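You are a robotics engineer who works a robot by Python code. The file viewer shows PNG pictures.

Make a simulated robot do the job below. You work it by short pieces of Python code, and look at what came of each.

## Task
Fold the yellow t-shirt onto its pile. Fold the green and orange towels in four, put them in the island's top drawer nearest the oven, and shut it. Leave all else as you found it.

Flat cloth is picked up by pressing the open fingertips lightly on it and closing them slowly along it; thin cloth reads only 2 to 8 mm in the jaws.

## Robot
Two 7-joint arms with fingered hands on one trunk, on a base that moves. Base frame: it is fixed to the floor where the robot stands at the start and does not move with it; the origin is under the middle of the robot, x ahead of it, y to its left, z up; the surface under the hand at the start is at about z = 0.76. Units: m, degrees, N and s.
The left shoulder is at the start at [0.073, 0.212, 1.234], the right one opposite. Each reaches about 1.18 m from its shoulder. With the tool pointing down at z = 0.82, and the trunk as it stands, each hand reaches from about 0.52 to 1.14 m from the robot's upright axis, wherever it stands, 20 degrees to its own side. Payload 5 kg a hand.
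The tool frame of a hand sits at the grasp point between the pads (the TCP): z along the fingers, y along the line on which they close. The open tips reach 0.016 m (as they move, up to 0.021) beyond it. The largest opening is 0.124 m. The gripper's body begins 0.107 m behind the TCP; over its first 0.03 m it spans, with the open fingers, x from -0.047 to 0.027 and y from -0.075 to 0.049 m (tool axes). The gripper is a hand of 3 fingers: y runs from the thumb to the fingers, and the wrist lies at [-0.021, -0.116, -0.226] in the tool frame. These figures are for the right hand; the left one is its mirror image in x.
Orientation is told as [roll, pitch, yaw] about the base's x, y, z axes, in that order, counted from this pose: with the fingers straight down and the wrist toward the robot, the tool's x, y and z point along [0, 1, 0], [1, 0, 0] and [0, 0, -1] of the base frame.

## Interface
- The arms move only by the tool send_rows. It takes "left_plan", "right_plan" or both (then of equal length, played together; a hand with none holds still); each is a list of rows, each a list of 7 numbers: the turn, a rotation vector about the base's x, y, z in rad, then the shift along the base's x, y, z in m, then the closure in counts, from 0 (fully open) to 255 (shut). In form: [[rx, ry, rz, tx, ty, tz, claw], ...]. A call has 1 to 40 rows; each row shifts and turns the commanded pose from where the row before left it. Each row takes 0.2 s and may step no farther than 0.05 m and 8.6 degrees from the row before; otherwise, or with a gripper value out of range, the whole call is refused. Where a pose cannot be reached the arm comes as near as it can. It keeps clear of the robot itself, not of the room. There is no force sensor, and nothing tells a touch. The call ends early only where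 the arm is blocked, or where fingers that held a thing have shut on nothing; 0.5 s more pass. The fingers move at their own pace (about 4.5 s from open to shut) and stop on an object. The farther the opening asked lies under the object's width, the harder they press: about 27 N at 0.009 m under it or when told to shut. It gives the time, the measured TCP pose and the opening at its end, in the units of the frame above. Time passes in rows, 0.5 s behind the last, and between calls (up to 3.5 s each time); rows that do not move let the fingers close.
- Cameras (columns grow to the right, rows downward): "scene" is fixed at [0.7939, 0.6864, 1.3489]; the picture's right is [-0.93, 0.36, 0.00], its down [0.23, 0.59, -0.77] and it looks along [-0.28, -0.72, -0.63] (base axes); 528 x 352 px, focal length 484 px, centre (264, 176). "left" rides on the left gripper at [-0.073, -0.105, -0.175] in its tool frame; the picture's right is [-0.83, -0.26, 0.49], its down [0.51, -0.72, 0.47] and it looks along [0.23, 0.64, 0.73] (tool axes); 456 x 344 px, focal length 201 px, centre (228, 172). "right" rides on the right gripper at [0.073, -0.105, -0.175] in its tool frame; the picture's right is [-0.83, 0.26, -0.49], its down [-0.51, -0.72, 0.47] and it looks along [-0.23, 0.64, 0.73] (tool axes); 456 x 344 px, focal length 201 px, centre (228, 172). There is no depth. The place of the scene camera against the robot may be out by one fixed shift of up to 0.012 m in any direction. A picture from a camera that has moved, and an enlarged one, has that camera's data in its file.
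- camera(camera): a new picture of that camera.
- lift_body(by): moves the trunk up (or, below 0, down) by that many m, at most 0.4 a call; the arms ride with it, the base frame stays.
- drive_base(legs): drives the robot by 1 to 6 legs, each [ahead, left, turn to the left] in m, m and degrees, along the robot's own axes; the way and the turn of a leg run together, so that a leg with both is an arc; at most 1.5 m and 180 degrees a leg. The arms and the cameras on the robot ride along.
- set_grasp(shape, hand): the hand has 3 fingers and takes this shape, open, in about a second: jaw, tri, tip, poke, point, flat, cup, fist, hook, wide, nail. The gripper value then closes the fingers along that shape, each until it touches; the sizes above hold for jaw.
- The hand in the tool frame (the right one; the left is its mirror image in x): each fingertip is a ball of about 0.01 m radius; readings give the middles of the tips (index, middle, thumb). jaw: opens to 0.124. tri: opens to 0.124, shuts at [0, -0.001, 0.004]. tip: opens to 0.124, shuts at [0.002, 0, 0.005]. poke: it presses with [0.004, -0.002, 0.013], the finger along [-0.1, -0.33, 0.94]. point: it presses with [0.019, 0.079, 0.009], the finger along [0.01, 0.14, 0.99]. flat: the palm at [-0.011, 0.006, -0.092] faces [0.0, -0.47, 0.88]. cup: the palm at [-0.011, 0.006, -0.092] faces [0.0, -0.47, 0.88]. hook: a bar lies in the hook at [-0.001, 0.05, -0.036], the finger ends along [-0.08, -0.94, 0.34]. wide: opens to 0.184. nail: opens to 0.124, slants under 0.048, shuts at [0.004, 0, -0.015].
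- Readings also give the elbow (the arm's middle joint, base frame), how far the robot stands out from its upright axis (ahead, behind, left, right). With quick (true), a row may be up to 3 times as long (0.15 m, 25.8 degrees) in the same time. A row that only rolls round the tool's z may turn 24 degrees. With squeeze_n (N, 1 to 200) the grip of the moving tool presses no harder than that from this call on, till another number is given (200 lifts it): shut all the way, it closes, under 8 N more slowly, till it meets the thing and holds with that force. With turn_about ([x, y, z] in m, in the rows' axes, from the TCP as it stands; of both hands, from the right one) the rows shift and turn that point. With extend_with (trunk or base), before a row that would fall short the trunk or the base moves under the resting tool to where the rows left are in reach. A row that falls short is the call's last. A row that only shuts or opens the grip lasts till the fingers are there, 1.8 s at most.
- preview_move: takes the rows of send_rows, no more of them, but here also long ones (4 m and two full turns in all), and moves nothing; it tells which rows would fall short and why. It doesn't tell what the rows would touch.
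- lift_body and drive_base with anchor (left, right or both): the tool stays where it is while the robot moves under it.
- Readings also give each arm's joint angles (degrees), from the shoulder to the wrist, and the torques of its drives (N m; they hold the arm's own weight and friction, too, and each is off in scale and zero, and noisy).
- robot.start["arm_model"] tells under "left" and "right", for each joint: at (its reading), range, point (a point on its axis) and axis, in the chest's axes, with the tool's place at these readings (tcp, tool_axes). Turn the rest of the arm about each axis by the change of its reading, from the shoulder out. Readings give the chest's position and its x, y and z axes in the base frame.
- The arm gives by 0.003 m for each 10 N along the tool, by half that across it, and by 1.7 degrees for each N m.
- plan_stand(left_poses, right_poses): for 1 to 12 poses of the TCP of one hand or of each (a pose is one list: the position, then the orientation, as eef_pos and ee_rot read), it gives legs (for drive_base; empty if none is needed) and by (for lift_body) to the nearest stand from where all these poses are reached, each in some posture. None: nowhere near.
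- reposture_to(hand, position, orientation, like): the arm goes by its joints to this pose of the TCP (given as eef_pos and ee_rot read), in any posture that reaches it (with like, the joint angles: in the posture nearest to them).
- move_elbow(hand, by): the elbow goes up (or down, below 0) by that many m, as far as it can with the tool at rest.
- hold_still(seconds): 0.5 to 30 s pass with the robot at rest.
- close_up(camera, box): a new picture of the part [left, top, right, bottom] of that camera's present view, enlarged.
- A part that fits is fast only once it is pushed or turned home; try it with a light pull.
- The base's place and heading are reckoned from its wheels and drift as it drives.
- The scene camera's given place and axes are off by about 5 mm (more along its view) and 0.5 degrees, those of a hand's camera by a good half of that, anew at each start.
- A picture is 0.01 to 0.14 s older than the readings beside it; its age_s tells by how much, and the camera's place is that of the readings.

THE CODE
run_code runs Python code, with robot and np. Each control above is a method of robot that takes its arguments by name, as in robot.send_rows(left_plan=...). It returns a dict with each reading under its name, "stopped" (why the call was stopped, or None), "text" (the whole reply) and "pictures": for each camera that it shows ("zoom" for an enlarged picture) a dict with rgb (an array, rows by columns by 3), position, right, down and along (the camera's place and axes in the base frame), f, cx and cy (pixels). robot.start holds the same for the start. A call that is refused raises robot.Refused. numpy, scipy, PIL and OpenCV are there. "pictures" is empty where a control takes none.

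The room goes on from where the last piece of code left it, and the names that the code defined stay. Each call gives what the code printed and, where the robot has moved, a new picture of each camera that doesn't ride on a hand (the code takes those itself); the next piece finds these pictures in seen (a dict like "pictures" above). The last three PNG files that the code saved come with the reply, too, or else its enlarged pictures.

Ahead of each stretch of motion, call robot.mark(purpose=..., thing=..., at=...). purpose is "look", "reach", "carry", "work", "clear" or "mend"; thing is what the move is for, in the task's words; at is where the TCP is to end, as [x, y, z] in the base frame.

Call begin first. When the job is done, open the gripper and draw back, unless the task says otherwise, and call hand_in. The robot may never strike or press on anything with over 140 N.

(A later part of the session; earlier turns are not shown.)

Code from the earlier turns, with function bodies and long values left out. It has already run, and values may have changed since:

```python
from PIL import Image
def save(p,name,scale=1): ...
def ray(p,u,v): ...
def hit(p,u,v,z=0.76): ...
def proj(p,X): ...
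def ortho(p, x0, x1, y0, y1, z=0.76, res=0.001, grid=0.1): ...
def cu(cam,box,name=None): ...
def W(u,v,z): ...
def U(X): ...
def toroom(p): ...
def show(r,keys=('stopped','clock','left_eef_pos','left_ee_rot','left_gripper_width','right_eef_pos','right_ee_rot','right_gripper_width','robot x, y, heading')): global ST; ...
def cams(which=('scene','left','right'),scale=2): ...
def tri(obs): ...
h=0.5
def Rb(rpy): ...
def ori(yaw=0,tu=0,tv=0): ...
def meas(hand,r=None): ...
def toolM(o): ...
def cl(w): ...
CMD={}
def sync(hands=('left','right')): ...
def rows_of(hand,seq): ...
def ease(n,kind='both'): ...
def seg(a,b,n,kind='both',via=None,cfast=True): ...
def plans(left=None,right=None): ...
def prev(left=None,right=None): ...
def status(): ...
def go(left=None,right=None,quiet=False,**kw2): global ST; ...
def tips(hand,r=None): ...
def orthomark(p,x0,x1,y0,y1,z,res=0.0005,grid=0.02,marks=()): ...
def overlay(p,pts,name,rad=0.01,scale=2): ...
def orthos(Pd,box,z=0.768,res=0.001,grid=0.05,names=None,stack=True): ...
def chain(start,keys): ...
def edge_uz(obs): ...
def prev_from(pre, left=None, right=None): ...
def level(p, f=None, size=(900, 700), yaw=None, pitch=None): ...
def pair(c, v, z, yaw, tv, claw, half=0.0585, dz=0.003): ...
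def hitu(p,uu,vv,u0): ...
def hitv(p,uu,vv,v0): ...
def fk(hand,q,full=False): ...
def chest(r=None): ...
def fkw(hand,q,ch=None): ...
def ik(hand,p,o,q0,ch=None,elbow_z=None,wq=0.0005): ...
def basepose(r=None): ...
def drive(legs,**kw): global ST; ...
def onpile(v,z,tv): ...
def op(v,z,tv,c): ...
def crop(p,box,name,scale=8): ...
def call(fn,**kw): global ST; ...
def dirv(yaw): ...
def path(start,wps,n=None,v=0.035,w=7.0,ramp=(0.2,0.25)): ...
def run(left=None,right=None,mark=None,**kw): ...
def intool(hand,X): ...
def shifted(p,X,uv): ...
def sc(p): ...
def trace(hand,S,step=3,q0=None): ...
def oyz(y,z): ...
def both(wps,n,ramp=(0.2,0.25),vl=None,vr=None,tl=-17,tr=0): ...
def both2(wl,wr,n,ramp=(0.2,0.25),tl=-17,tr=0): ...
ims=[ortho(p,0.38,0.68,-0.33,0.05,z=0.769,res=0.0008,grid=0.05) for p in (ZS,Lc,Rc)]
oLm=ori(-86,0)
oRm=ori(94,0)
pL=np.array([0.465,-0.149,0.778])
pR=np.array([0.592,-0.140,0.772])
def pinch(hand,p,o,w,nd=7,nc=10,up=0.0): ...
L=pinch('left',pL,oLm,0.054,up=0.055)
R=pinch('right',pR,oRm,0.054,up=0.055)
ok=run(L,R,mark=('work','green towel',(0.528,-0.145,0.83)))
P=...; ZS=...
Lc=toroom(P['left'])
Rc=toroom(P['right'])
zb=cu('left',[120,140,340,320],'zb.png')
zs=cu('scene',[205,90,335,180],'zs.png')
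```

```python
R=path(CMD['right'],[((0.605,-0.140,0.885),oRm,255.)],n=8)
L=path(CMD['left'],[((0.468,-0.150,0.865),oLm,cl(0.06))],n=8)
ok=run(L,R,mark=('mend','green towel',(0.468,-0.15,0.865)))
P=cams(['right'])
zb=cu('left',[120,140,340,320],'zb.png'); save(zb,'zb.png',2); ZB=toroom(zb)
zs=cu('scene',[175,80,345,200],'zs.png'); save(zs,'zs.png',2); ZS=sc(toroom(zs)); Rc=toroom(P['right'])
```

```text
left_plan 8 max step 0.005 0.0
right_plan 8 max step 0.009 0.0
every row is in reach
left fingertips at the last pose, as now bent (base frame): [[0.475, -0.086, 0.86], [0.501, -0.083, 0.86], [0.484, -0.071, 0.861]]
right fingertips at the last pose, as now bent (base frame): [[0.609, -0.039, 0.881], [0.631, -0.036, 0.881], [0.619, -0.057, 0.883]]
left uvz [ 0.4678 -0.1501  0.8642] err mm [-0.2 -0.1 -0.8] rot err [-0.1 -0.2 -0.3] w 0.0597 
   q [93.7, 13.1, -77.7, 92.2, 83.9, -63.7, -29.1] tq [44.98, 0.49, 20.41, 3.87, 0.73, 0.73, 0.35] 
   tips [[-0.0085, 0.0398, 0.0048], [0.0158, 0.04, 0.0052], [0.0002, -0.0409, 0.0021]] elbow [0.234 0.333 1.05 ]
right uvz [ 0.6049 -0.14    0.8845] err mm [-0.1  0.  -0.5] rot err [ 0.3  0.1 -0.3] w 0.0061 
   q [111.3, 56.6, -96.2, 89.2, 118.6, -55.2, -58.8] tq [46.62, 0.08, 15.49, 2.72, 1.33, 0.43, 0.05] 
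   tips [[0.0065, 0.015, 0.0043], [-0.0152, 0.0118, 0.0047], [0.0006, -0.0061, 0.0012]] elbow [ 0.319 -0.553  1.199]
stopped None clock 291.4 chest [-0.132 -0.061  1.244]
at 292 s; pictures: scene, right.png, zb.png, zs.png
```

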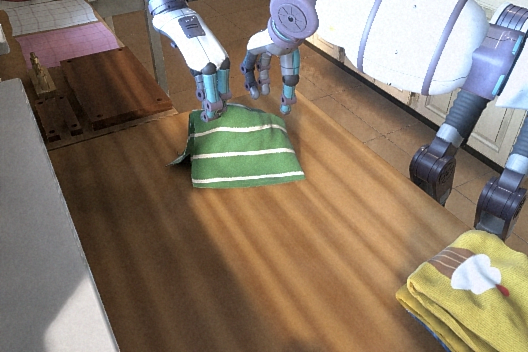

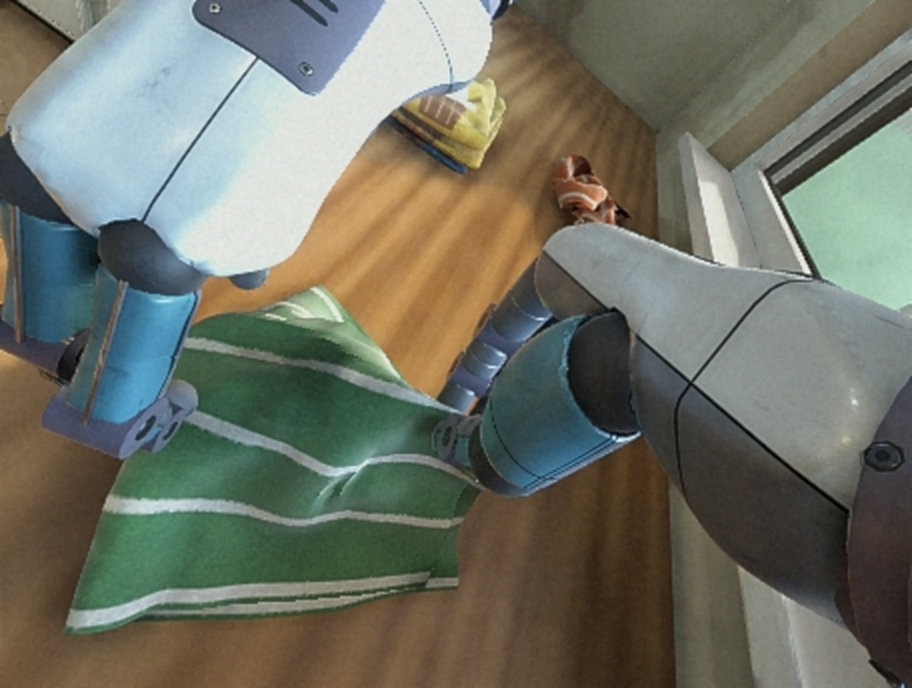

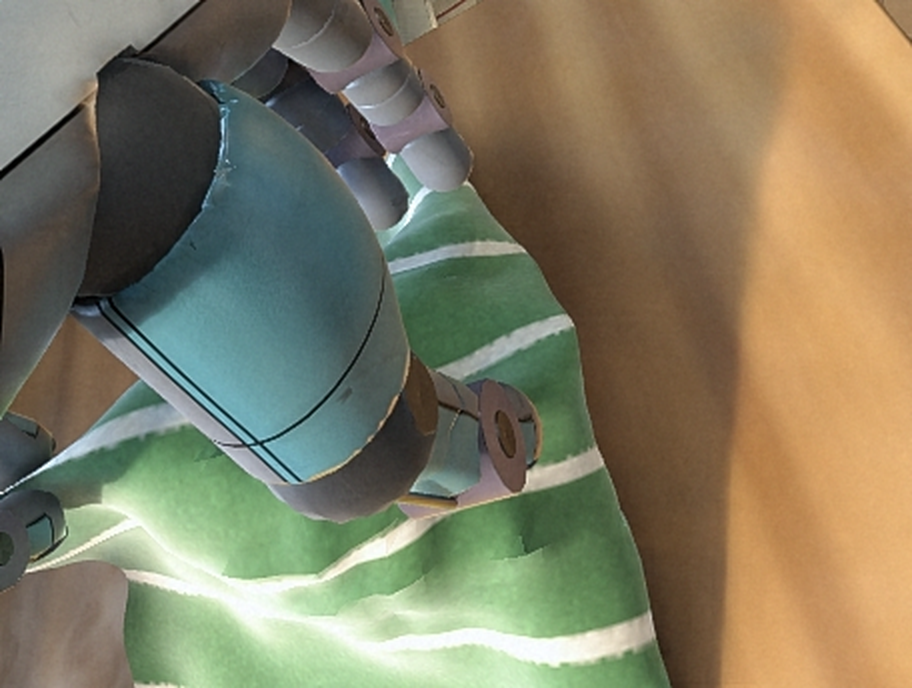

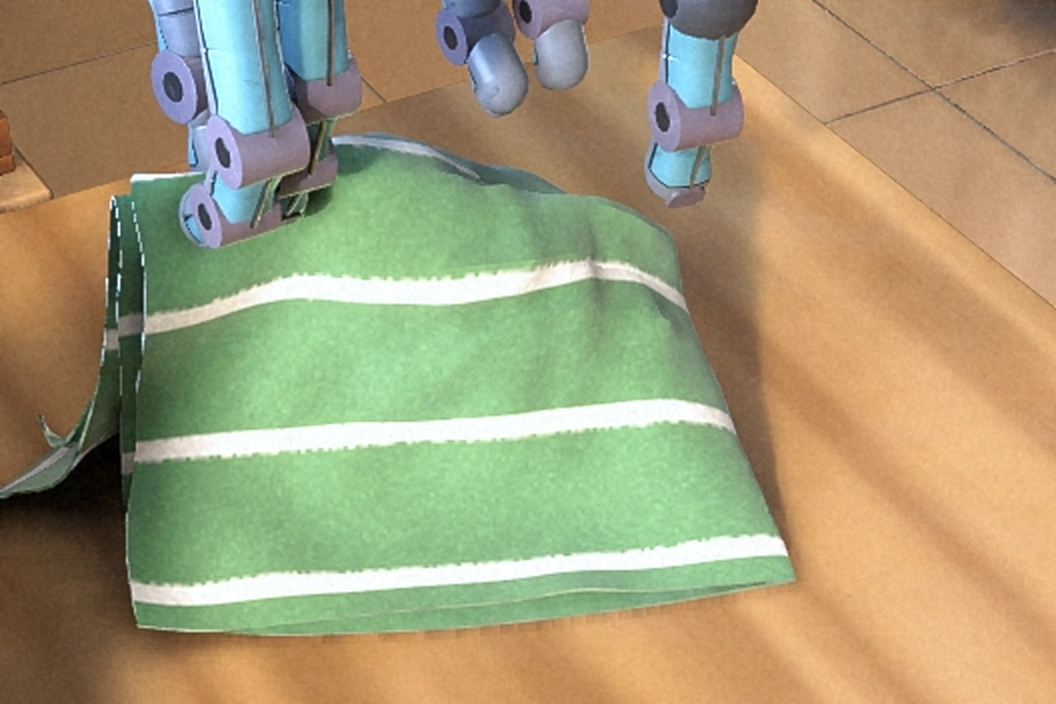

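```python
print('s3 at fold',tri([(ZB,600*h,458*h),(ZS,685*h,305*h)]))
print('s2 at fold',tri([(ZB,652*h,622*h),(ZS,735*h,425*h)]))
print('s6 at fold',tri([(ZB,425*h,190*h),(Rc,105*h,503*h)]),tri([(ZB,472*h,185*h),(Rc,105*h,503*h)]))
def curve_hit(p1,uv,p2,poly,zr=(0.76,0.95)):
    # point on p1's ray whose projection into p2 lies on the polyline
    poly=np.array(poly,float)*h; best=None
    for z in np.arange(*zr,0.0005):
        X=hit(p1,uv[0]*h,uv[1]*h,z); q=proj(p2,X)
        a=poly[:-1]; b=poly[1:]; t=np.clip(((q-a)*(b-a)).sum(1)/((b-a)**2).sum(1),0,1); d=np.linalg.norm(a+t[:,None]*(b-a)-q,axis=1).min()
        if best is None or d<best[0]: best=(d,X)
    return best[1].round(4),round(best[0],1)
s4=[(140,338),(187,343),(230,349),(290,361),(340,372),(390,390),(440,405)]
for uv in [(572,320),(530,335),(480,357),(445,372),(175,415),(110,432)]: print('s4',curve_hit(ZB,uv,Rc,s4))
s5=[(140,395),(190,415),(250,440),(325,472),(380,458),(440,462)]
for uv in [(525,248),(480,247),(430,256),(395,266)]: print('s5',curve_hit(ZB,uv,Rc,s5))
s3=[(685,305),(640,275),(600,268),(540,280),(450,290),(300,287),(150,322)]
for uv in [(600,458),(540,478),(420,522),(330,575),(240,590)]: print('s3',curve_hit(ZB,uv,ZS,s3))
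```

```text
s3 at fold (array([ 0.46088041, -0.11006727,  0.79973511]), [[-2.9, -1.7], [2.5, 1.4]])
s2 at fold (array([ 0.46684313, -0.06816617,  0.77893831]), [[-1.9, -1.1], [1.6, 0.7]])
s6 at fold (array([ 0.48769408, -0.22543229,  0.80913539]), [[3.2, -6.1], [7.7, -1.2]]) (array([ 0.47903217, -0.22712723,  0.78968906]), [[0.0, -0.1], [0.1, 0.0]])
s4 (array([ 0.4509, -0.1471,  0.811 ]), np.float64(0.1))
s4 (array([ 0.4632, -0.1447,  0.819 ]), np.float64(0.1))
s4 (array([ 0.4784, -0.1415,  0.8265]), np.float64(0.1))
s4 (array([ 0.4888, -0.1394,  0.8315]), np.float64(0.1))
s4 (array([ 0.5541, -0.1407,  0.877 ]), np.float64(0.1))
s4 (array([ 0.5716, -0.1406,  0.8845]), np.float64(0.3))
s5 (array([ 0.4599, -0.18  ,  0.807 ]), np.float64(0.2))
s5 (array([ 0.472 , -0.1818,  0.818 ]), np.float64(0.1))
s5 (array([ 0.4876, -0.1822,  0.8265]), np.float64(0.2))
s5 (array([ 0.4996, -0.1824,  0.8305]), np.float64(0.1))
s3 (array([ 0.4597, -0.1088,  0.799 ]), np.float64(5.6))
s3 (array([ 0.4744, -0.1058,  0.814 ]), np.float64(0.3))
s3 (array([ 0.5046, -0.101 ,  0.8345]), np.float64(0.1))
s3 (array([ 0.5308, -0.0945,  0.8425]), np.float64(0.0))
s3 (array([ 0.5593, -0.0981,  0.8465]), np.float64(0.3))
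at 292 s; pictures: none, as the robot has not moved
```

```python
pc=np.array([0.486,-0.141,0.812])
L=chain(CMD['left'],[((0.482,-0.142,0.858),oLm,cl(0.098),5,'in'),(pc,oLm,cl(0.098),6,'out')])
L+=seg(L[-1],(pc+[-0.008,0,0.018],oLm,cl(0.022)),14,'in',cfast=False)
ok=run(L,None,mark=('mend','green towel',(0.478,-0.141,0.83)))
P=cams(['right'])
zb=cu('left',[120,140,340,320],'zb.png'); save(zb,'zb.png',2); ZB=toroom(zb)
zs=cu('scene',[175,80,345,200],'zs.png'); save(zs,'zs.png',2); ZS=sc(toroom(zs)); Rc=toroom(P['right'])
```

```text
left_plan 25 max step 0.012 0.0
every row is in reach
left fingertips at the last pose, as now bent (base frame): [[0.493, -0.112, 0.825], [0.517, -0.106, 0.825], [0.485, -0.03, 0.827]]
left uvz [ 0.4783 -0.1411  0.8289] err mm [ 0.3 -0.1 -1.1] rot err [-0.1 -0.2 -0.3] w 0.0196 
   q [91.8, 13.1, -78.4, 89.1, 83.7, -62.2, -32.8] tq [45.01, -0.54, 19.96, 3.84, 0.73, 0.77, 0.39] 
   tips [[-0.0082, 0.0142, 0.0037], [0.0162, 0.0183, 0.0028], [-0.0011, -0.0105, 0.0007]] elbow [0.227 0.331 1.035]
right uvz [ 0.6048 -0.1397  0.8845] err mm [-0.2  0.3 -0.5] rot err [ 0.2  0.1 -0.2] w 0.0061 
   q [111.3, 56.6, -96.2, 89.2, 118.6, -55.2, -58.8] tq [46.25, -0.11, 16.22, 1.91, 1.31, 0.49, 0.02] 
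   tips [[0.0065, 0.015, 0.0043], [-0.0152, 0.0118, 0.0047], [0.0006, -0.0061, 0.0012]] elbow [ 0.319 -0.553  1.199]
stopped None clock 297.5 chest [-0.132 -0.06   1.244]
at 298 s; pictures: scene, right.png, zb.png, zs.png
```

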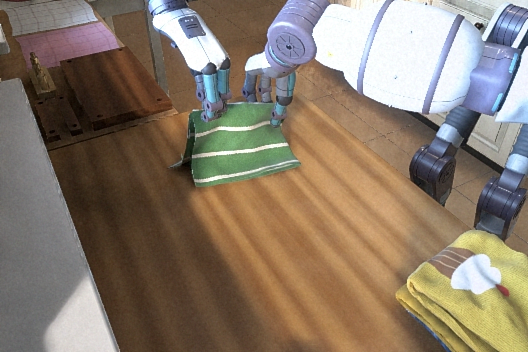

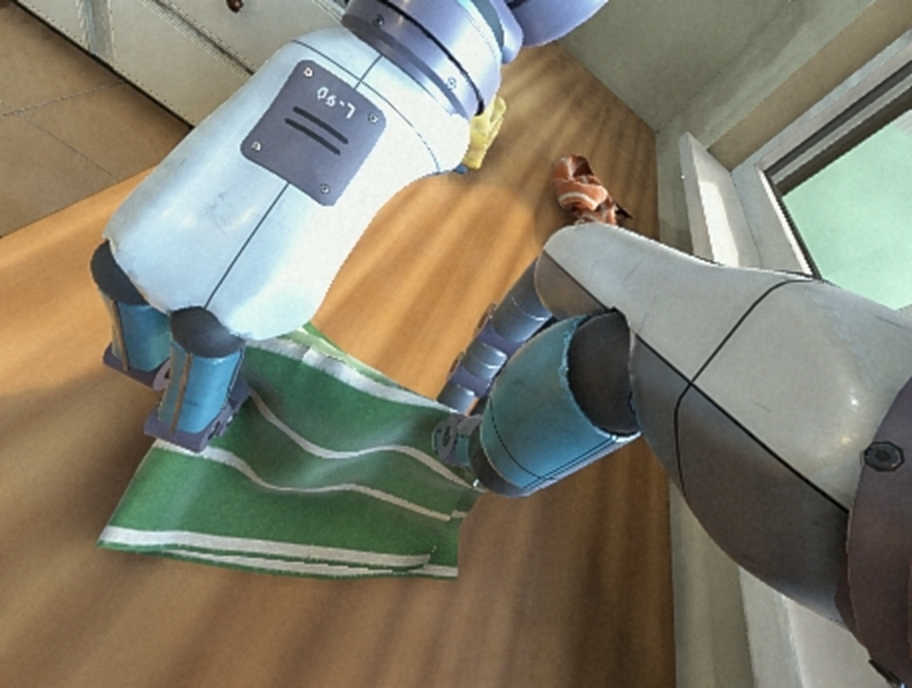

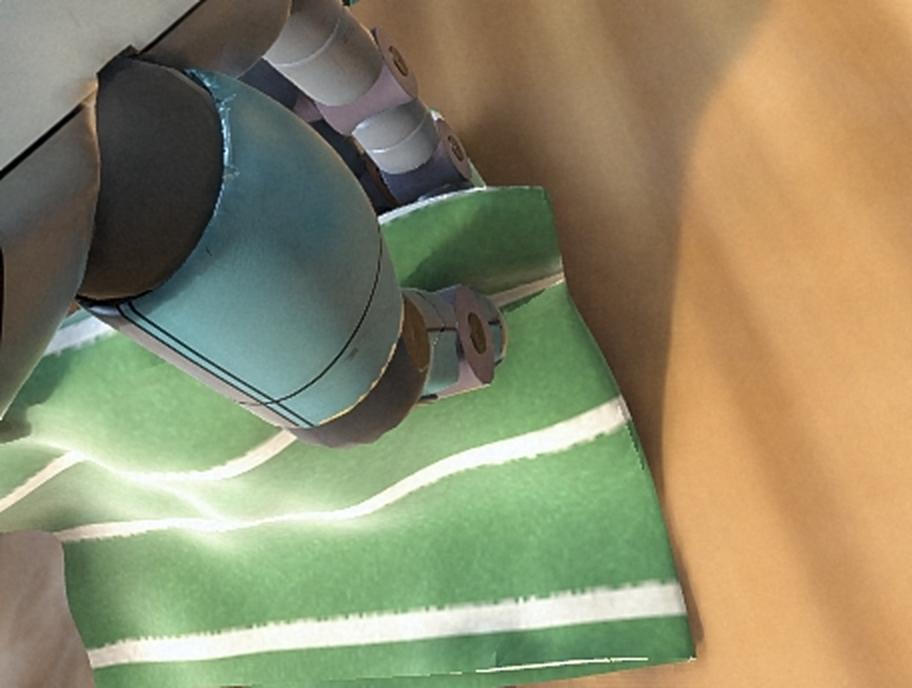

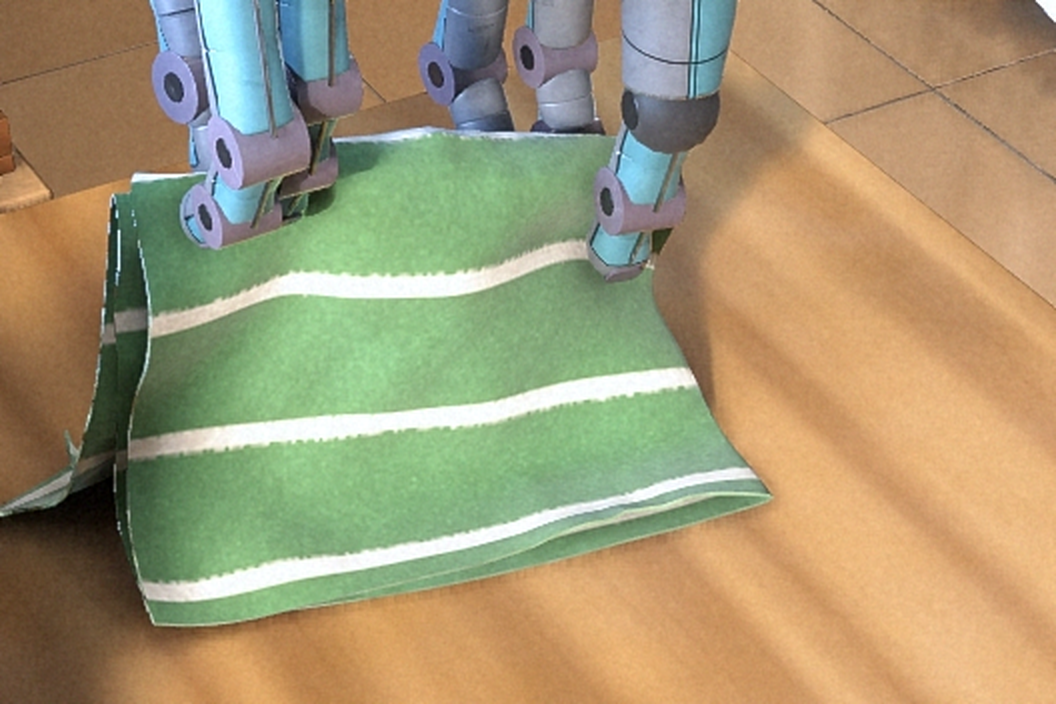

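```python
p0=CMD['left'][0]
L=chain(CMD['left'],[(p0+[-0.002,0,0.014],oLm,CMD['left'][2],2,'lin'),(p0+[-0.002,0,0.014],oLm,255.,1)])
R=[CMD['right']]*3
oLm2=ori(-90,0); oRm2=ori(90,0)
L+=path(L[-1],[((0.46,-0.125,0.885),oLm,255.),((0.39,-0.075,0.908),oLm2,255.),((0.325,-0.07,0.905),oLm2,255.)],n=13)
R+=path(R[-1],[((0.588,-0.122,0.905),oRm,255.),((0.519,-0.075,0.917),oRm2,255.),((0.454,-0.07,0.914),oRm2,255.)],n=13)
print(np.round([np.linalg.norm(a[0]-b[0]) for a,b in zip(L,R)],3))
oLe=ori(-90,0,30); oRe=ori(90,0,30)
L2=path(L[-1],[((0.315,-0.13,0.875),oLm2,255.),((0.315,-0.22,0.84),ori(-90,0,14),255.),((0.315,-0.28,0.80),oLe,255.)],n=14)
R2=path(R[-1],[((0.444,-0.13,0.884),oRm2,255.),((0.444,-0.22,0.845),ori(90,0,14),255.),((0.444,-0.285,0.797),oRe,255.)],n=14)
prev(L+L2,R+R2); q=trace('left',L+L2,6); q=trace('right',R+R2,6)
```

```text
[0.137 0.135 0.135 0.133 0.13  0.125 0.122 0.122 0.122 0.122 0.122 0.124
 0.126 0.128 0.129 0.129]
left_plan 30 max step 0.021 4.2
right_plan 30 max step 0.021 4.3
every row is in reach
left fingertips at the last pose, as now bent (base frame): [[0.346, -0.245, 0.788], [0.37, -0.243, 0.787], [0.35, -0.216, 0.805]]
right fingertips at the last pose, as now bent (base frame): [[0.471, -0.205, 0.8], [0.493, -0.204, 0.799], [0.48, -0.222, 0.792]]
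0 [ 0.477 -0.141  0.837] q [ 92.  13. -78.  90.  84. -63. -32.] err 0.0 0.0 elbow [0.23 0.33 1.04] wrist [ 0.49 -0.02  1.06]
6 [ 0.454 -0.119  0.89 ] q [ 95.  17. -76.  97.  86. -66. -28.] err 0.0 0.0 elbow [0.22 0.36 1.06] wrist [ 0.47 -0.    1.12]
12 [ 0.357 -0.071  0.908] q [ 94.  27. -76. 113.  86. -67. -25.] err 0.0 0.0 elbow [0.18 0.43 1.06] wrist [0.38 0.04 1.13]
18 [ 0.317 -0.106  0.886] q [ 91.  25. -78. 117.  80. -65. -18.] err 0.0 0.0 elbow [0.18 0.42 1.04] wrist [0.34 0.01 1.11]
24 [ 0.315 -0.223  0.838] q [ 95.   5. -88. 105.  70. -74.  -6.] err 0.0 0.0 elbow [0.26 0.27 1.05] wrist [ 0.34 -0.17  1.09]
29 [ 0.315 -0.28   0.8  ] q [ 97. -10. -94.  91.  70. -83.  -3.] err 0.0 0.0 elbow [0.28 0.15 1.07] wrist [ 0.34 -0.29  1.05]
0 [ 0.605 -0.14   0.885] q [111.  56. -96.  89. 118. -55. -59.] err 0.0 0.0 elbow [ 0.32 -0.55  1.2 ] wrist [ 0.63 -0.25  1.11]
6 [ 0.574 -0.109  0.91 ] q [114.  57. -97.  96. 115. -53. -51.] err 0.0 0.0 elbow [ 0.32 -0.55  1.21] wrist [ 0.6  -0.22  1.14]
12 [ 0.483 -0.071  0.916] q [ 117.   60. -101.  112.  104.  -46.  -32.] err 0.0 0.0 elbow [ 0.3  -0.57  1.22] wrist [ 0.5  -0.19  1.14]
18 [ 0.446 -0.106  0.895] q [ 115.   65. -102.  117.  102.  -44.  -32.] err 0.0 0.0 elbow [ 0.27 -0.61  1.22] wrist [ 0.47 -0.22  1.12]
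24 [ 0.444 -0.223  0.843] q [102.  80. -98. 111. 133. -39. -76.] err 0.0 0.0 elbow [ 0.17 -0.68  1.2 ] wrist [ 0.47 -0.39  1.03]
29 [ 0.444 -0.285  0.797] q [  80.   81.  -86.   99.  164.  -48. -112.] err 0.0 0.0 elbow [ 0.14 -0.69  1.17] wrist [ 0.47 -0.5   0.93]
at 298 s; pictures: scene
```

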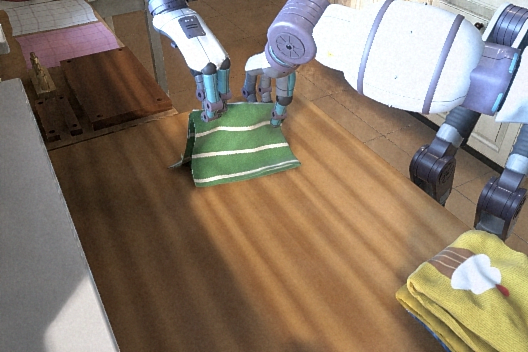

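```python
L=L[:3]; R=R[:3]
L+=path(L[-1],[((0.46,-0.125,0.878),oLm,255.),((0.39,-0.075,0.906),oLm2,255.),((0.325,-0.07,0.905),oLm2,255.)],n=13)
R+=path(R[-1],[((0.589,-0.122,0.903),oRm,255.),((0.521,-0.075,0.917),oRm2,255.),((0.456,-0.07,0.914),oRm2,255.)],n=13)
print(np.round([np.linalg.norm(a[0]-b[0]) for a,b in zip(L,R)],3))
ok=run(L,R,mark=('work','green towel',(0.39,-0.07,0.91)))
P=cams(['left','right'])
zs=cu('scene',[220,60,420,210],'zs.png'); save(zs,'zs.png',2); ZS=sc(toroom(zs)); Rc=toroom(P['right']); Lc=toroom(P['left'])
```

```text
[0.137 0.135 0.135 0.134 0.131 0.128 0.126 0.125 0.125 0.125 0.125 0.127
 0.128 0.13  0.131 0.131]
left_plan 16 max step 0.019 0.8
right_plan 16 max step 0.017 0.8
every row is in reach
left fingertips at the last pose, as now bent (base frame): [[0.326, -0.04, 0.901], [0.35, -0.038, 0.901], [0.329, -0.006, 0.902]]
right fingertips at the last pose, as now bent (base frame): [[0.452, 0.009, 0.91], [0.474, 0.011, 0.91], [0.461, -0.009, 0.912]]
left uvz [ 0.3245 -0.0696  0.9045] err mm [-0.5  0.4 -0.5] rot err [-0.1 -0.   0.2] w 0.0043 
   q [92.4, 28.8, -76.3, 118.1, 83.9, -66.1, -21.4] tq [38.71, 3.52, 19.2, 2.57, 0.63, 0.86, 0.34] 
   tips [[-0.0096, 0.0117, 0.004], [0.0147, 0.0102, 0.0035], [-0.0003, -0.0063, 0.0026]] elbow [0.164 0.444 1.058]
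right uvz [ 0.4554 -0.0702  0.9134] err mm [-0.6 -0.2 -0.6] rot err [0.1 0.1 0. ] w 0.0061 
   q [116.1, 61.1, -100.7, 115.6, 101.1, -45.5, -28.2] tq [38.82, -1.06, 15.57, 2.02, 0.82, 0.83, -0.06] 
   tips [[0.007, 0.0126, 0.0046], [-0.0152, 0.0118, 0.0047], [0.0006, -0.0061, 0.0012]] elbow [ 0.295 -0.582  1.222]
stopped None clock 302.2 chest [-0.133 -0.06   1.245]
at 303 s; pictures: scene, left.png, right.png, zs.png
```

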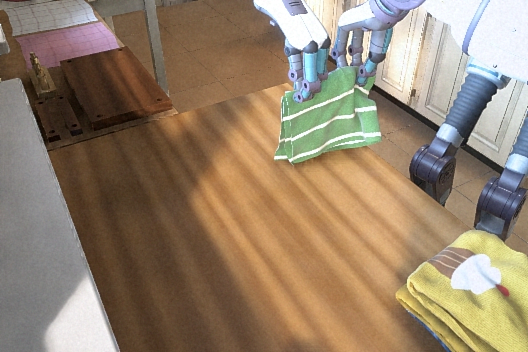

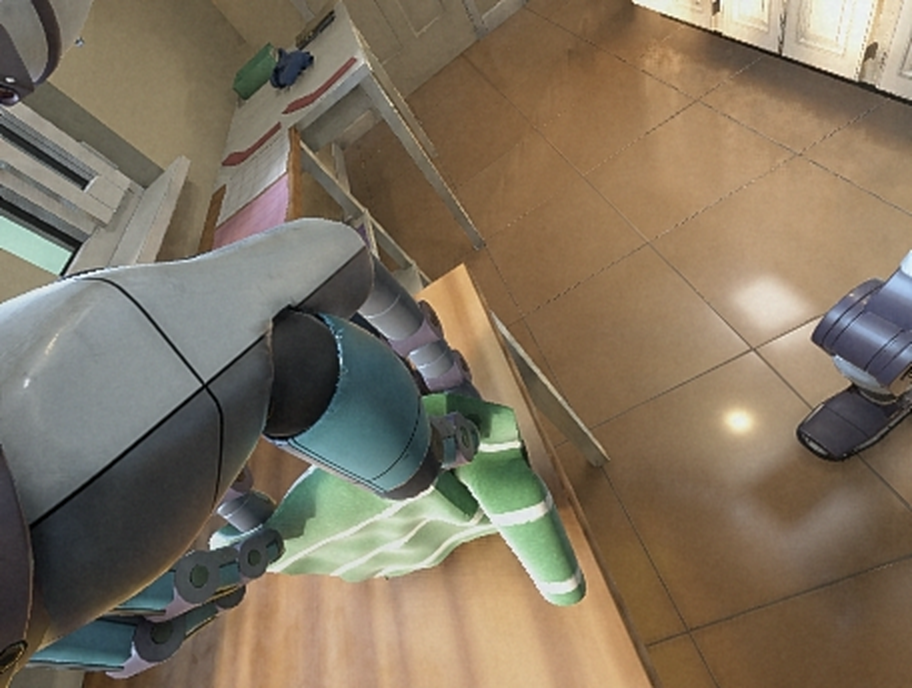

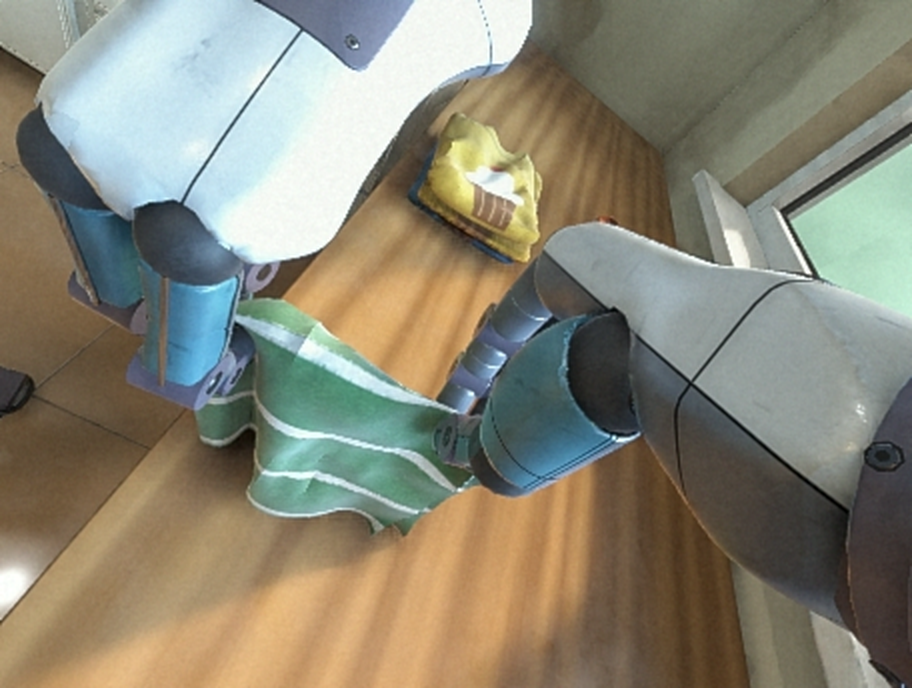

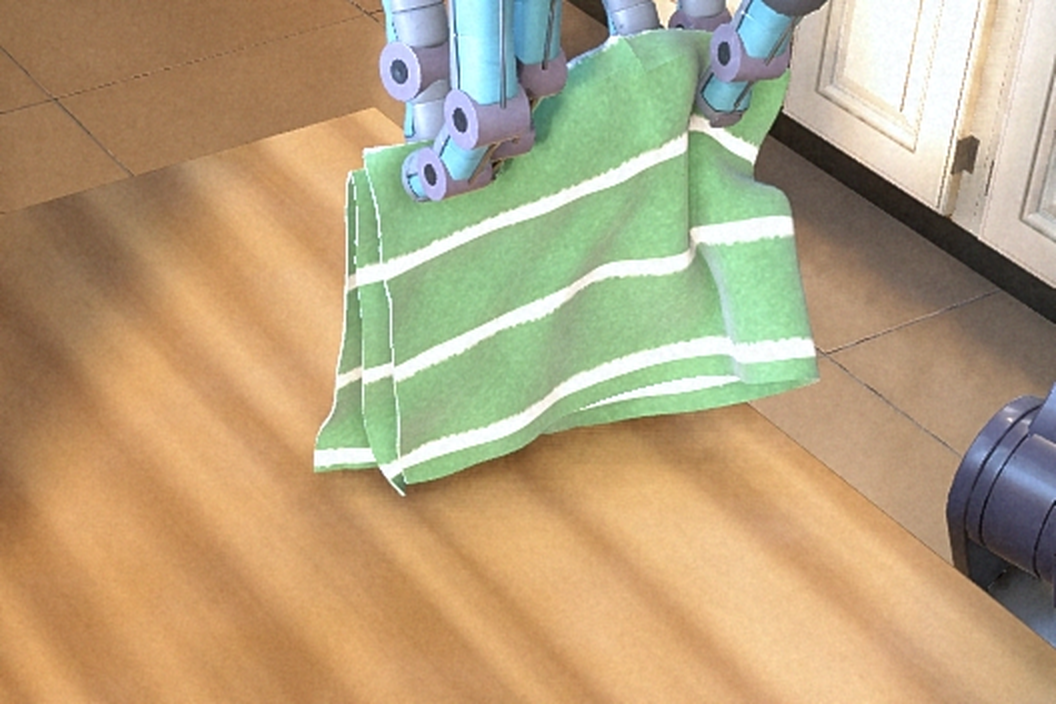

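```python
oLm3=ori(-90,-15)
L=path(CMD['left'],[((0.322,-0.075,0.893),oLm3,255.)],n=5)
R=path(CMD['right'],[((0.455,-0.075,0.906),oRm2,255.)],n=5)
ok=run(L,R,mark=('work','green towel',(0.39,-0.075,0.90)))
P=cams(['left','right'])
zs=cu('scene',[220,60,420,210],'zs.png'); save(zs,'zs.png',2); ZS=sc(toroom(zs)); Rc=toroom(P['right']); Lc=toroom(P['left'])
```

```text
left_plan 5 max step 0.003 3.6
right_plan 5 max step 0.002 0.0
every row is in reach
left fingertips at the last pose, as now bent (base frame): [[0.321, -0.041, 0.89], [0.345, -0.035, 0.885], [0.328, -0.021, 0.891]]
right fingertips at the last pose, as now bent (base frame): [[0.452, 0.003, 0.902], [0.474, 0.006, 0.902], [0.46, -0.014, 0.904]]
left uvz [ 0.3218 -0.0745  0.8931] err mm [-0.2  0.5  0.1] rot err [ 0.1 -0.1 -0.2] w 0.0037 
   q [92.0, 25.3, -76.5, 108.8, 97.0, -71.1, -23.6] tq [40.32, 3.66, 19.14, 2.83, 0.79, 0.67, 0.41] 
   tips [[-0.009, 0.0113, 0.0046], [0.0164, 0.0101, 0.0043], [-0.0005, -0.0076, 0.0013]] elbow [0.18 0.42 1.05]
right uvz [ 0.4546 -0.0744  0.9059] err mm [-0.4  0.6 -0.1] rot err [0.1 0.1 0.1] w 0.0061 
   q [116.3, 61.4, -101.8, 115.6, 101.3, -44.7, -29.1] tq [39.6, -1.55, 14.87, 1.99, 0.84, 0.95, 0.03] 
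   tips [[0.0071, 0.0141, 0.0039], [-0.0152, 0.0118, 0.0047], [0.0006, -0.0061, 0.0012]] elbow [ 0.294 -0.583  1.222]
stopped None clock 304.2 chest [-0.133 -0.06   1.245]
at 304 s; pictures: scene, left.png, right.png, zs.png
```

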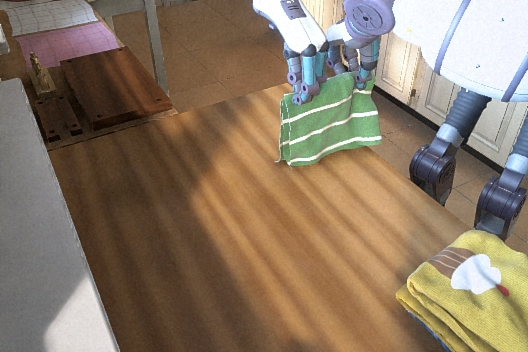

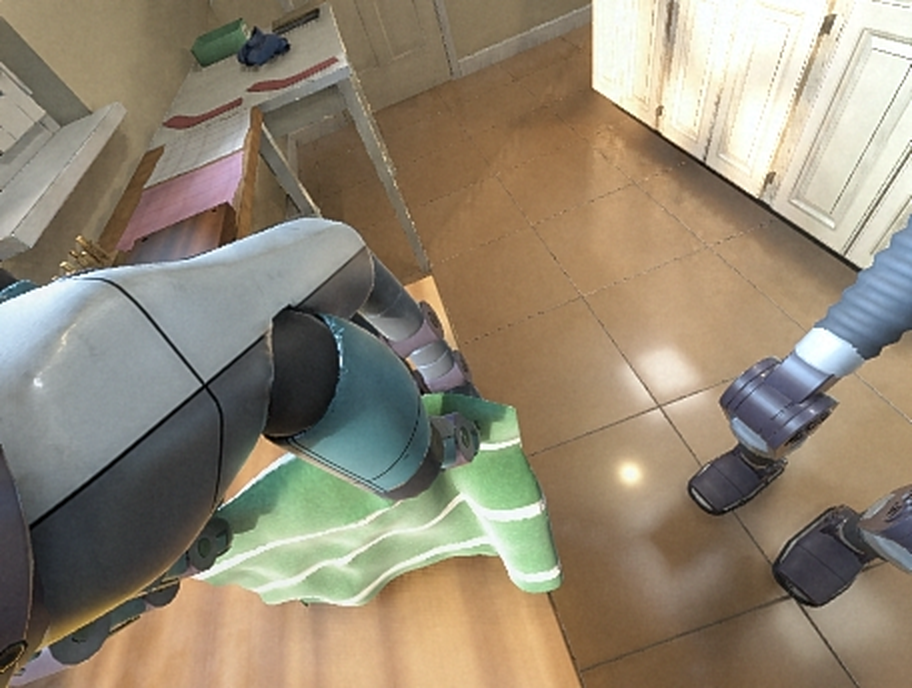

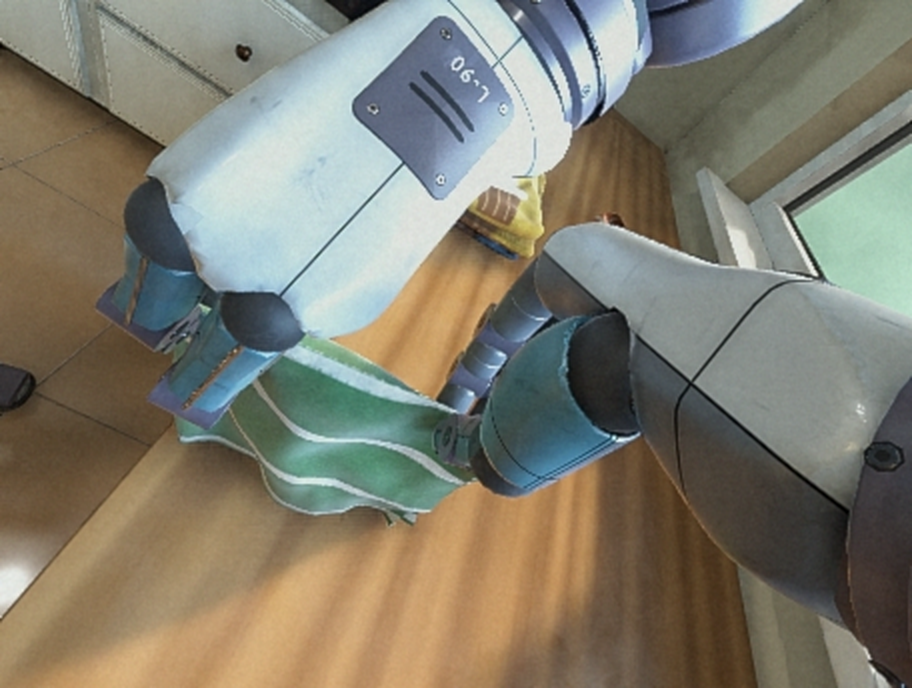

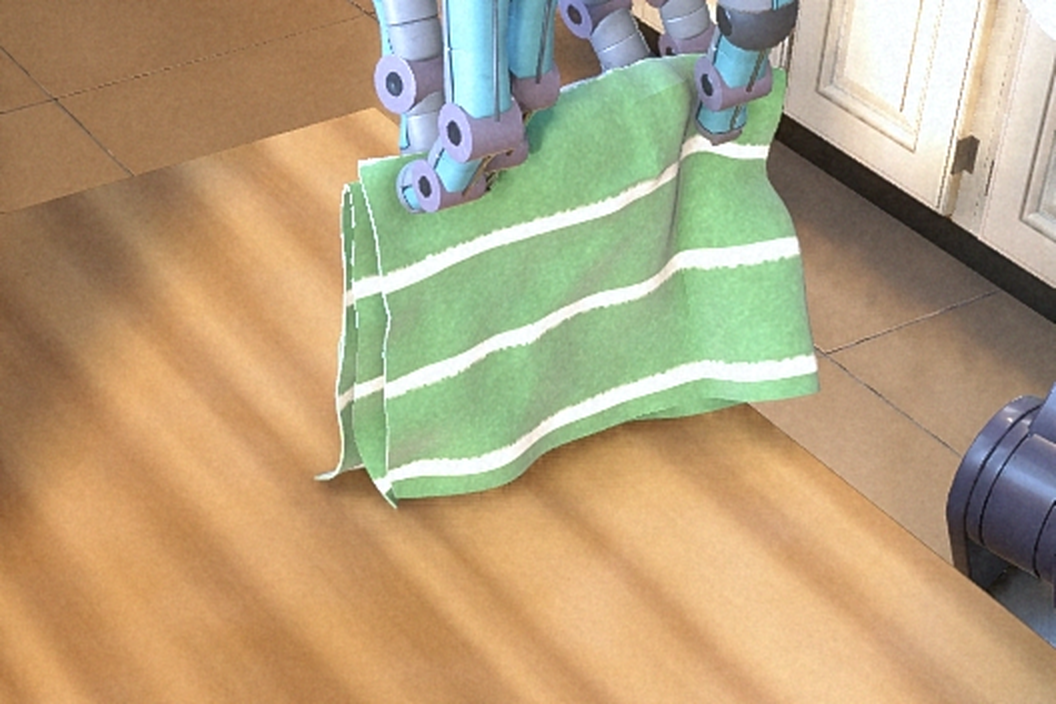

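```python
oLe=ori(-90,-13,28); oRe=ori(90,0,26)
L=path(CMD['left'],[((0.321,-0.125,0.892),ori(-90,-15,4),255.),((0.32,-0.185,0.868),ori(-90,-15,12),255.),((0.319,-0.236,0.831),ori(-90,-14,21),255.),((0.319,-0.272,0.799),oLe,255.)],n=16)
R=path(CMD['right'],[((0.454,-0.125,0.904),ori(90,0,4),255.),((0.453,-0.19,0.876),ori(90,0,12),255.),((0.452,-0.245,0.833),ori(90,0,20),255.),((0.452,-0.283,0.795),oRe,255.)],n=16)
ok=run(L,R,mark=('work','green towel',(0.385,-0.278,0.797)))
P=cams(['left','right'])
zs=cu('scene',[200,60,370,180],'zs.png'); save(zs,'zs.png',2); ZS=sc(toroom(zs)); Rc=toroom(P['right']); Lc=toroom(P['left'])
```

```text
left_plan 16 max step 0.017 2.5
right_plan 16 max step 0.019 2.1
every row is in reach
left fingertips at the last pose, as now bent (base frame): [[0.346, -0.233, 0.791], [0.37, -0.226, 0.787], [0.354, -0.216, 0.8]]
right fingertips at the last pose, as now bent (base frame): [[0.479, -0.202, 0.797], [0.501, -0.2, 0.797], [0.487, -0.219, 0.79]]
left uvz [ 0.3196 -0.272   0.7985] err mm [ 0.6  0.  -0.5] rot err [-0.1  0.  -0.1] w 0.0037 
   q [96.3, -8.6, -92.8, 85.2, 81.2, -81.2, -4.5] tq [39.12, -4.93, 19.78, 2.96, 0.54, 0.09, 0.26] 
   tips [[-0.009, 0.0113, 0.0046], [0.0164, 0.0101, 0.0043], [-0.0005, -0.0076, 0.0013]] elbow [0.279 0.157 1.065]
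right uvz [ 0.4513 -0.2828  0.7951] err mm [-0.7  0.2  0.1] rot err [-0.3 -0.   0. ] w 0.006 
   q [87.3, 80.8, -92.1, 100.1, 158.7, -45.8, -107.0] tq [27.5, 11.11, 13.05, 4.45, 1.77, -0.19, 0.13] 
   tips [[0.0071, 0.0141, 0.0039], [-0.0151, 0.014, 0.0051], [0.0006, -0.0061, 0.0012]] elbow [ 0.152 -0.686  1.178]
stopped None clock 308.0 chest [-0.132 -0.06   1.245]
at 308 s; pictures: scene, left.png, right.png, zs.png
```

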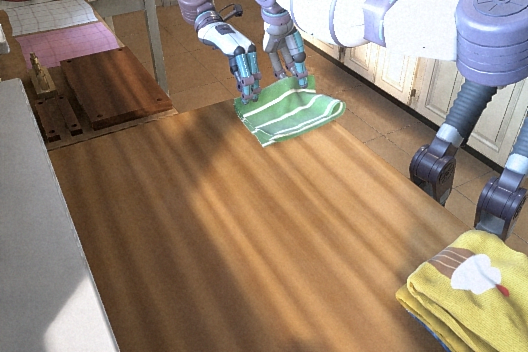

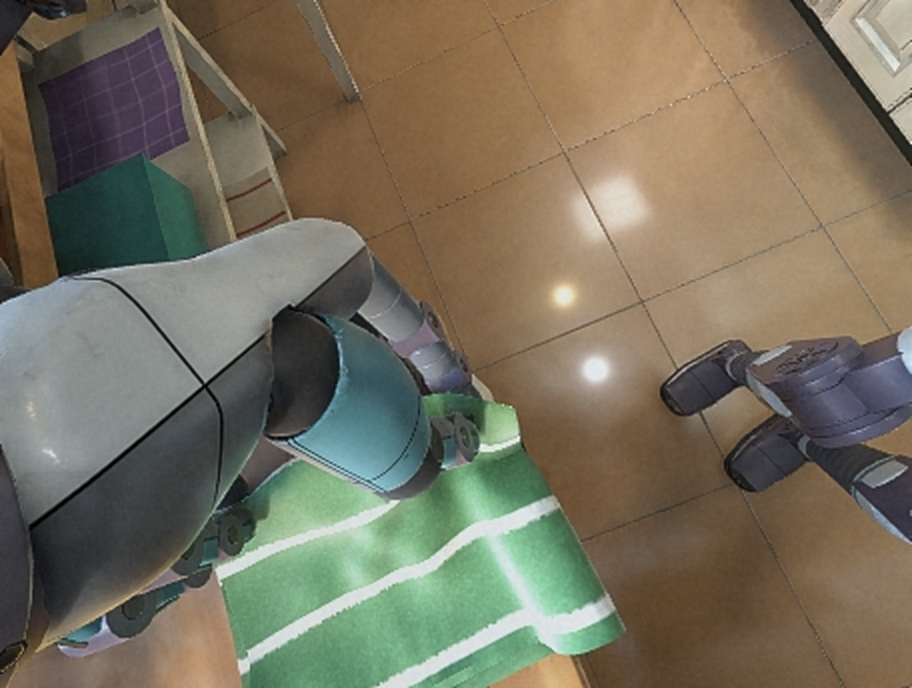

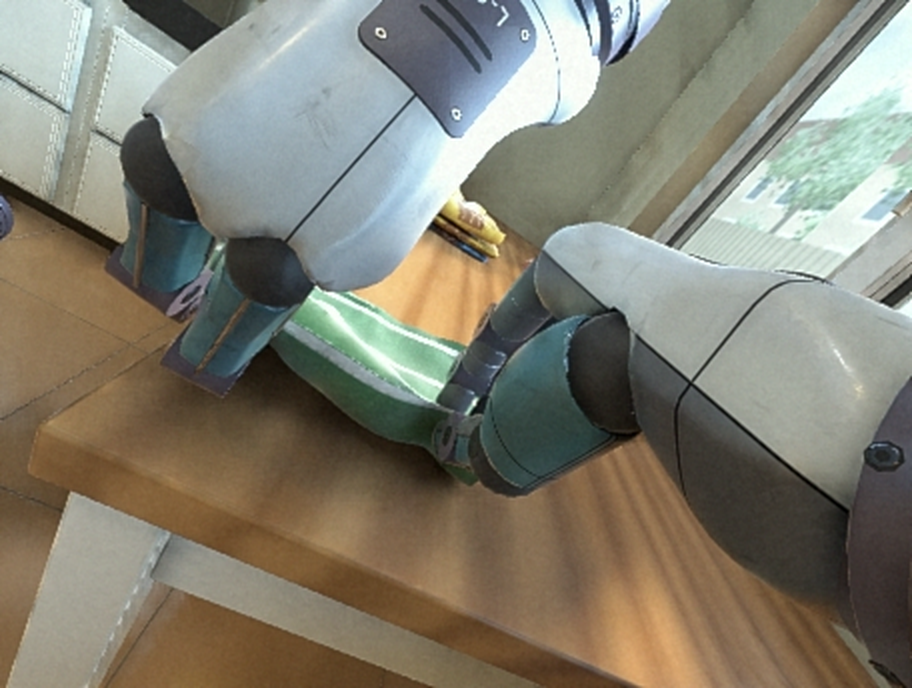

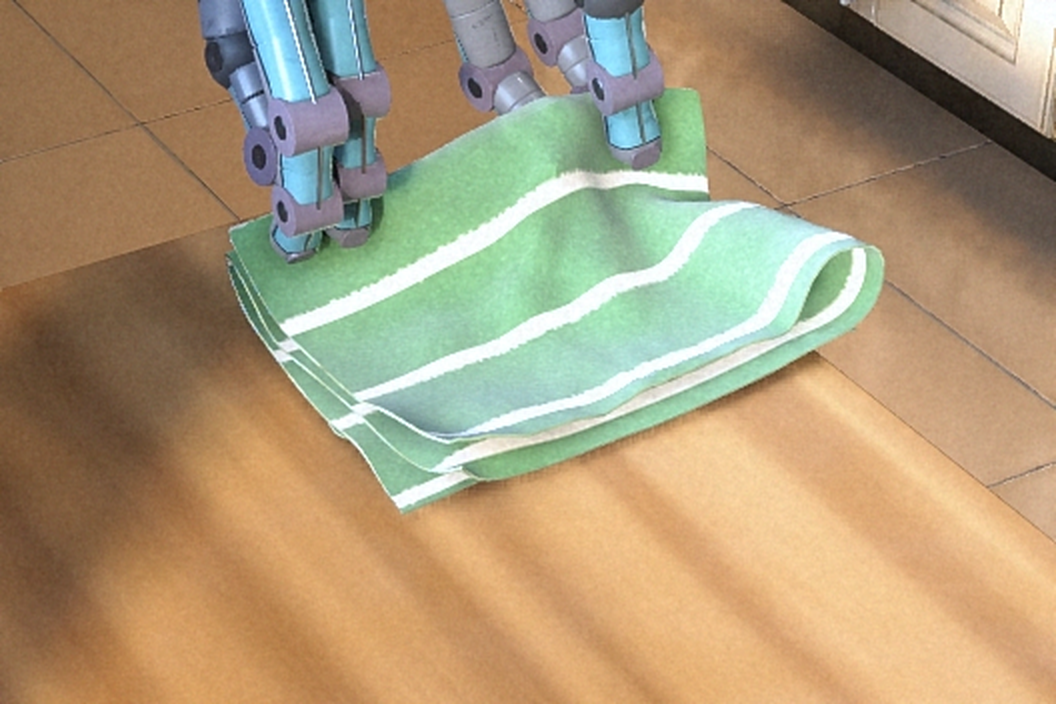

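```python
pl,ol,_=CMD['left']; pr,orr,_=CMD['right']
L=chain(CMD['left'],[(pl+[0,-0.002,0.003],ol,cl(0.024),4,'lin')]); R=chain(CMD['right'],[(pr+[0,-0.002,0.003],orr,cl(0.026),4,'lin')])
L+=path(L[-1],[(pl+[0,-0.04,0.015],ol,cl(0.03)),(pl+[0.0,-0.06,0.06],ori(-88,-6,20),cl(0.035)),(pl+[0.02,0.02,0.13],ori(-70,0,5),cl(0.04))],n=12)
R+=path(R[-1],[(pr+[0,-0.035,0.015],orr,cl(0.03)),(pr+[0.01,-0.05,0.06],ori(85,0,18),cl(0.035)),(pr+[0.08,0.0,0.13],ori(65,0,5),cl(0.04))],n=12)
ok=run(L,R,mark=('clear','green towel',(0.43,-0.27,0.93)))
P=cams(['left','right'])
zs=cu('scene',[200,60,370,180],'zs.png'); save(zs,'zs.png',2); ZS=sc(toroom(zs)); Rc=toroom(P['right']); Lc=toroom(P['left'])
```

```text
left_plan 16 max step 0.023 4.5
right_plan 16 max step 0.021 4.3
every row is in reach
left fingertips at the last pose, as now bent (base frame): [[0.369, -0.214, 0.923], [0.391, -0.201, 0.925], [0.369, -0.194, 0.928]]
right fingertips at the last pose, as now bent (base frame): [[0.564, -0.188, 0.922], [0.585, -0.195, 0.92], [0.564, -0.209, 0.923]]
left uvz [ 0.3391 -0.2518  0.9288] err mm [ 0.1  0.2 -0.2] rot err [-0.2 -0.1 -0.1] w 0.0389 
   q [102.7, 6.1, -86.0, 111.1, 64.8, -67.2, 19.7] tq [40.07, -0.28, 20.46, 0.93, -0.27, 0.84, 0.33] 
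   tips [[-0.0087, 0.0291, 0.0044], [0.0158, 0.03, 0.0052], [0.0014, -0.0298, 0.004]] elbow [0.275 0.283 1.114]
right uvz [ 0.5318 -0.2828  0.9254] err mm [-0.2  0.2  0.4] rot err [-0.  -0.  -0.1] w 0.0389 
   q [106.8, 81.7, -89.9, 109.3, 108.2, -44.0, -32.7] tq [28.71, 3.66, 15.29, 2.56, 1.28, 0.87, -0.29] 
   tips [[0.0088, 0.0302, 0.0044], [-0.015, 0.0309, 0.0052], [0.0, -0.0303, 0.0027]] elbow [ 0.159 -0.686  1.215]
stopped None clock 312.5 chest [-0.132 -0.061  1.244]
at 313 s; pictures: scene, left.png, right.png, zs.png
```

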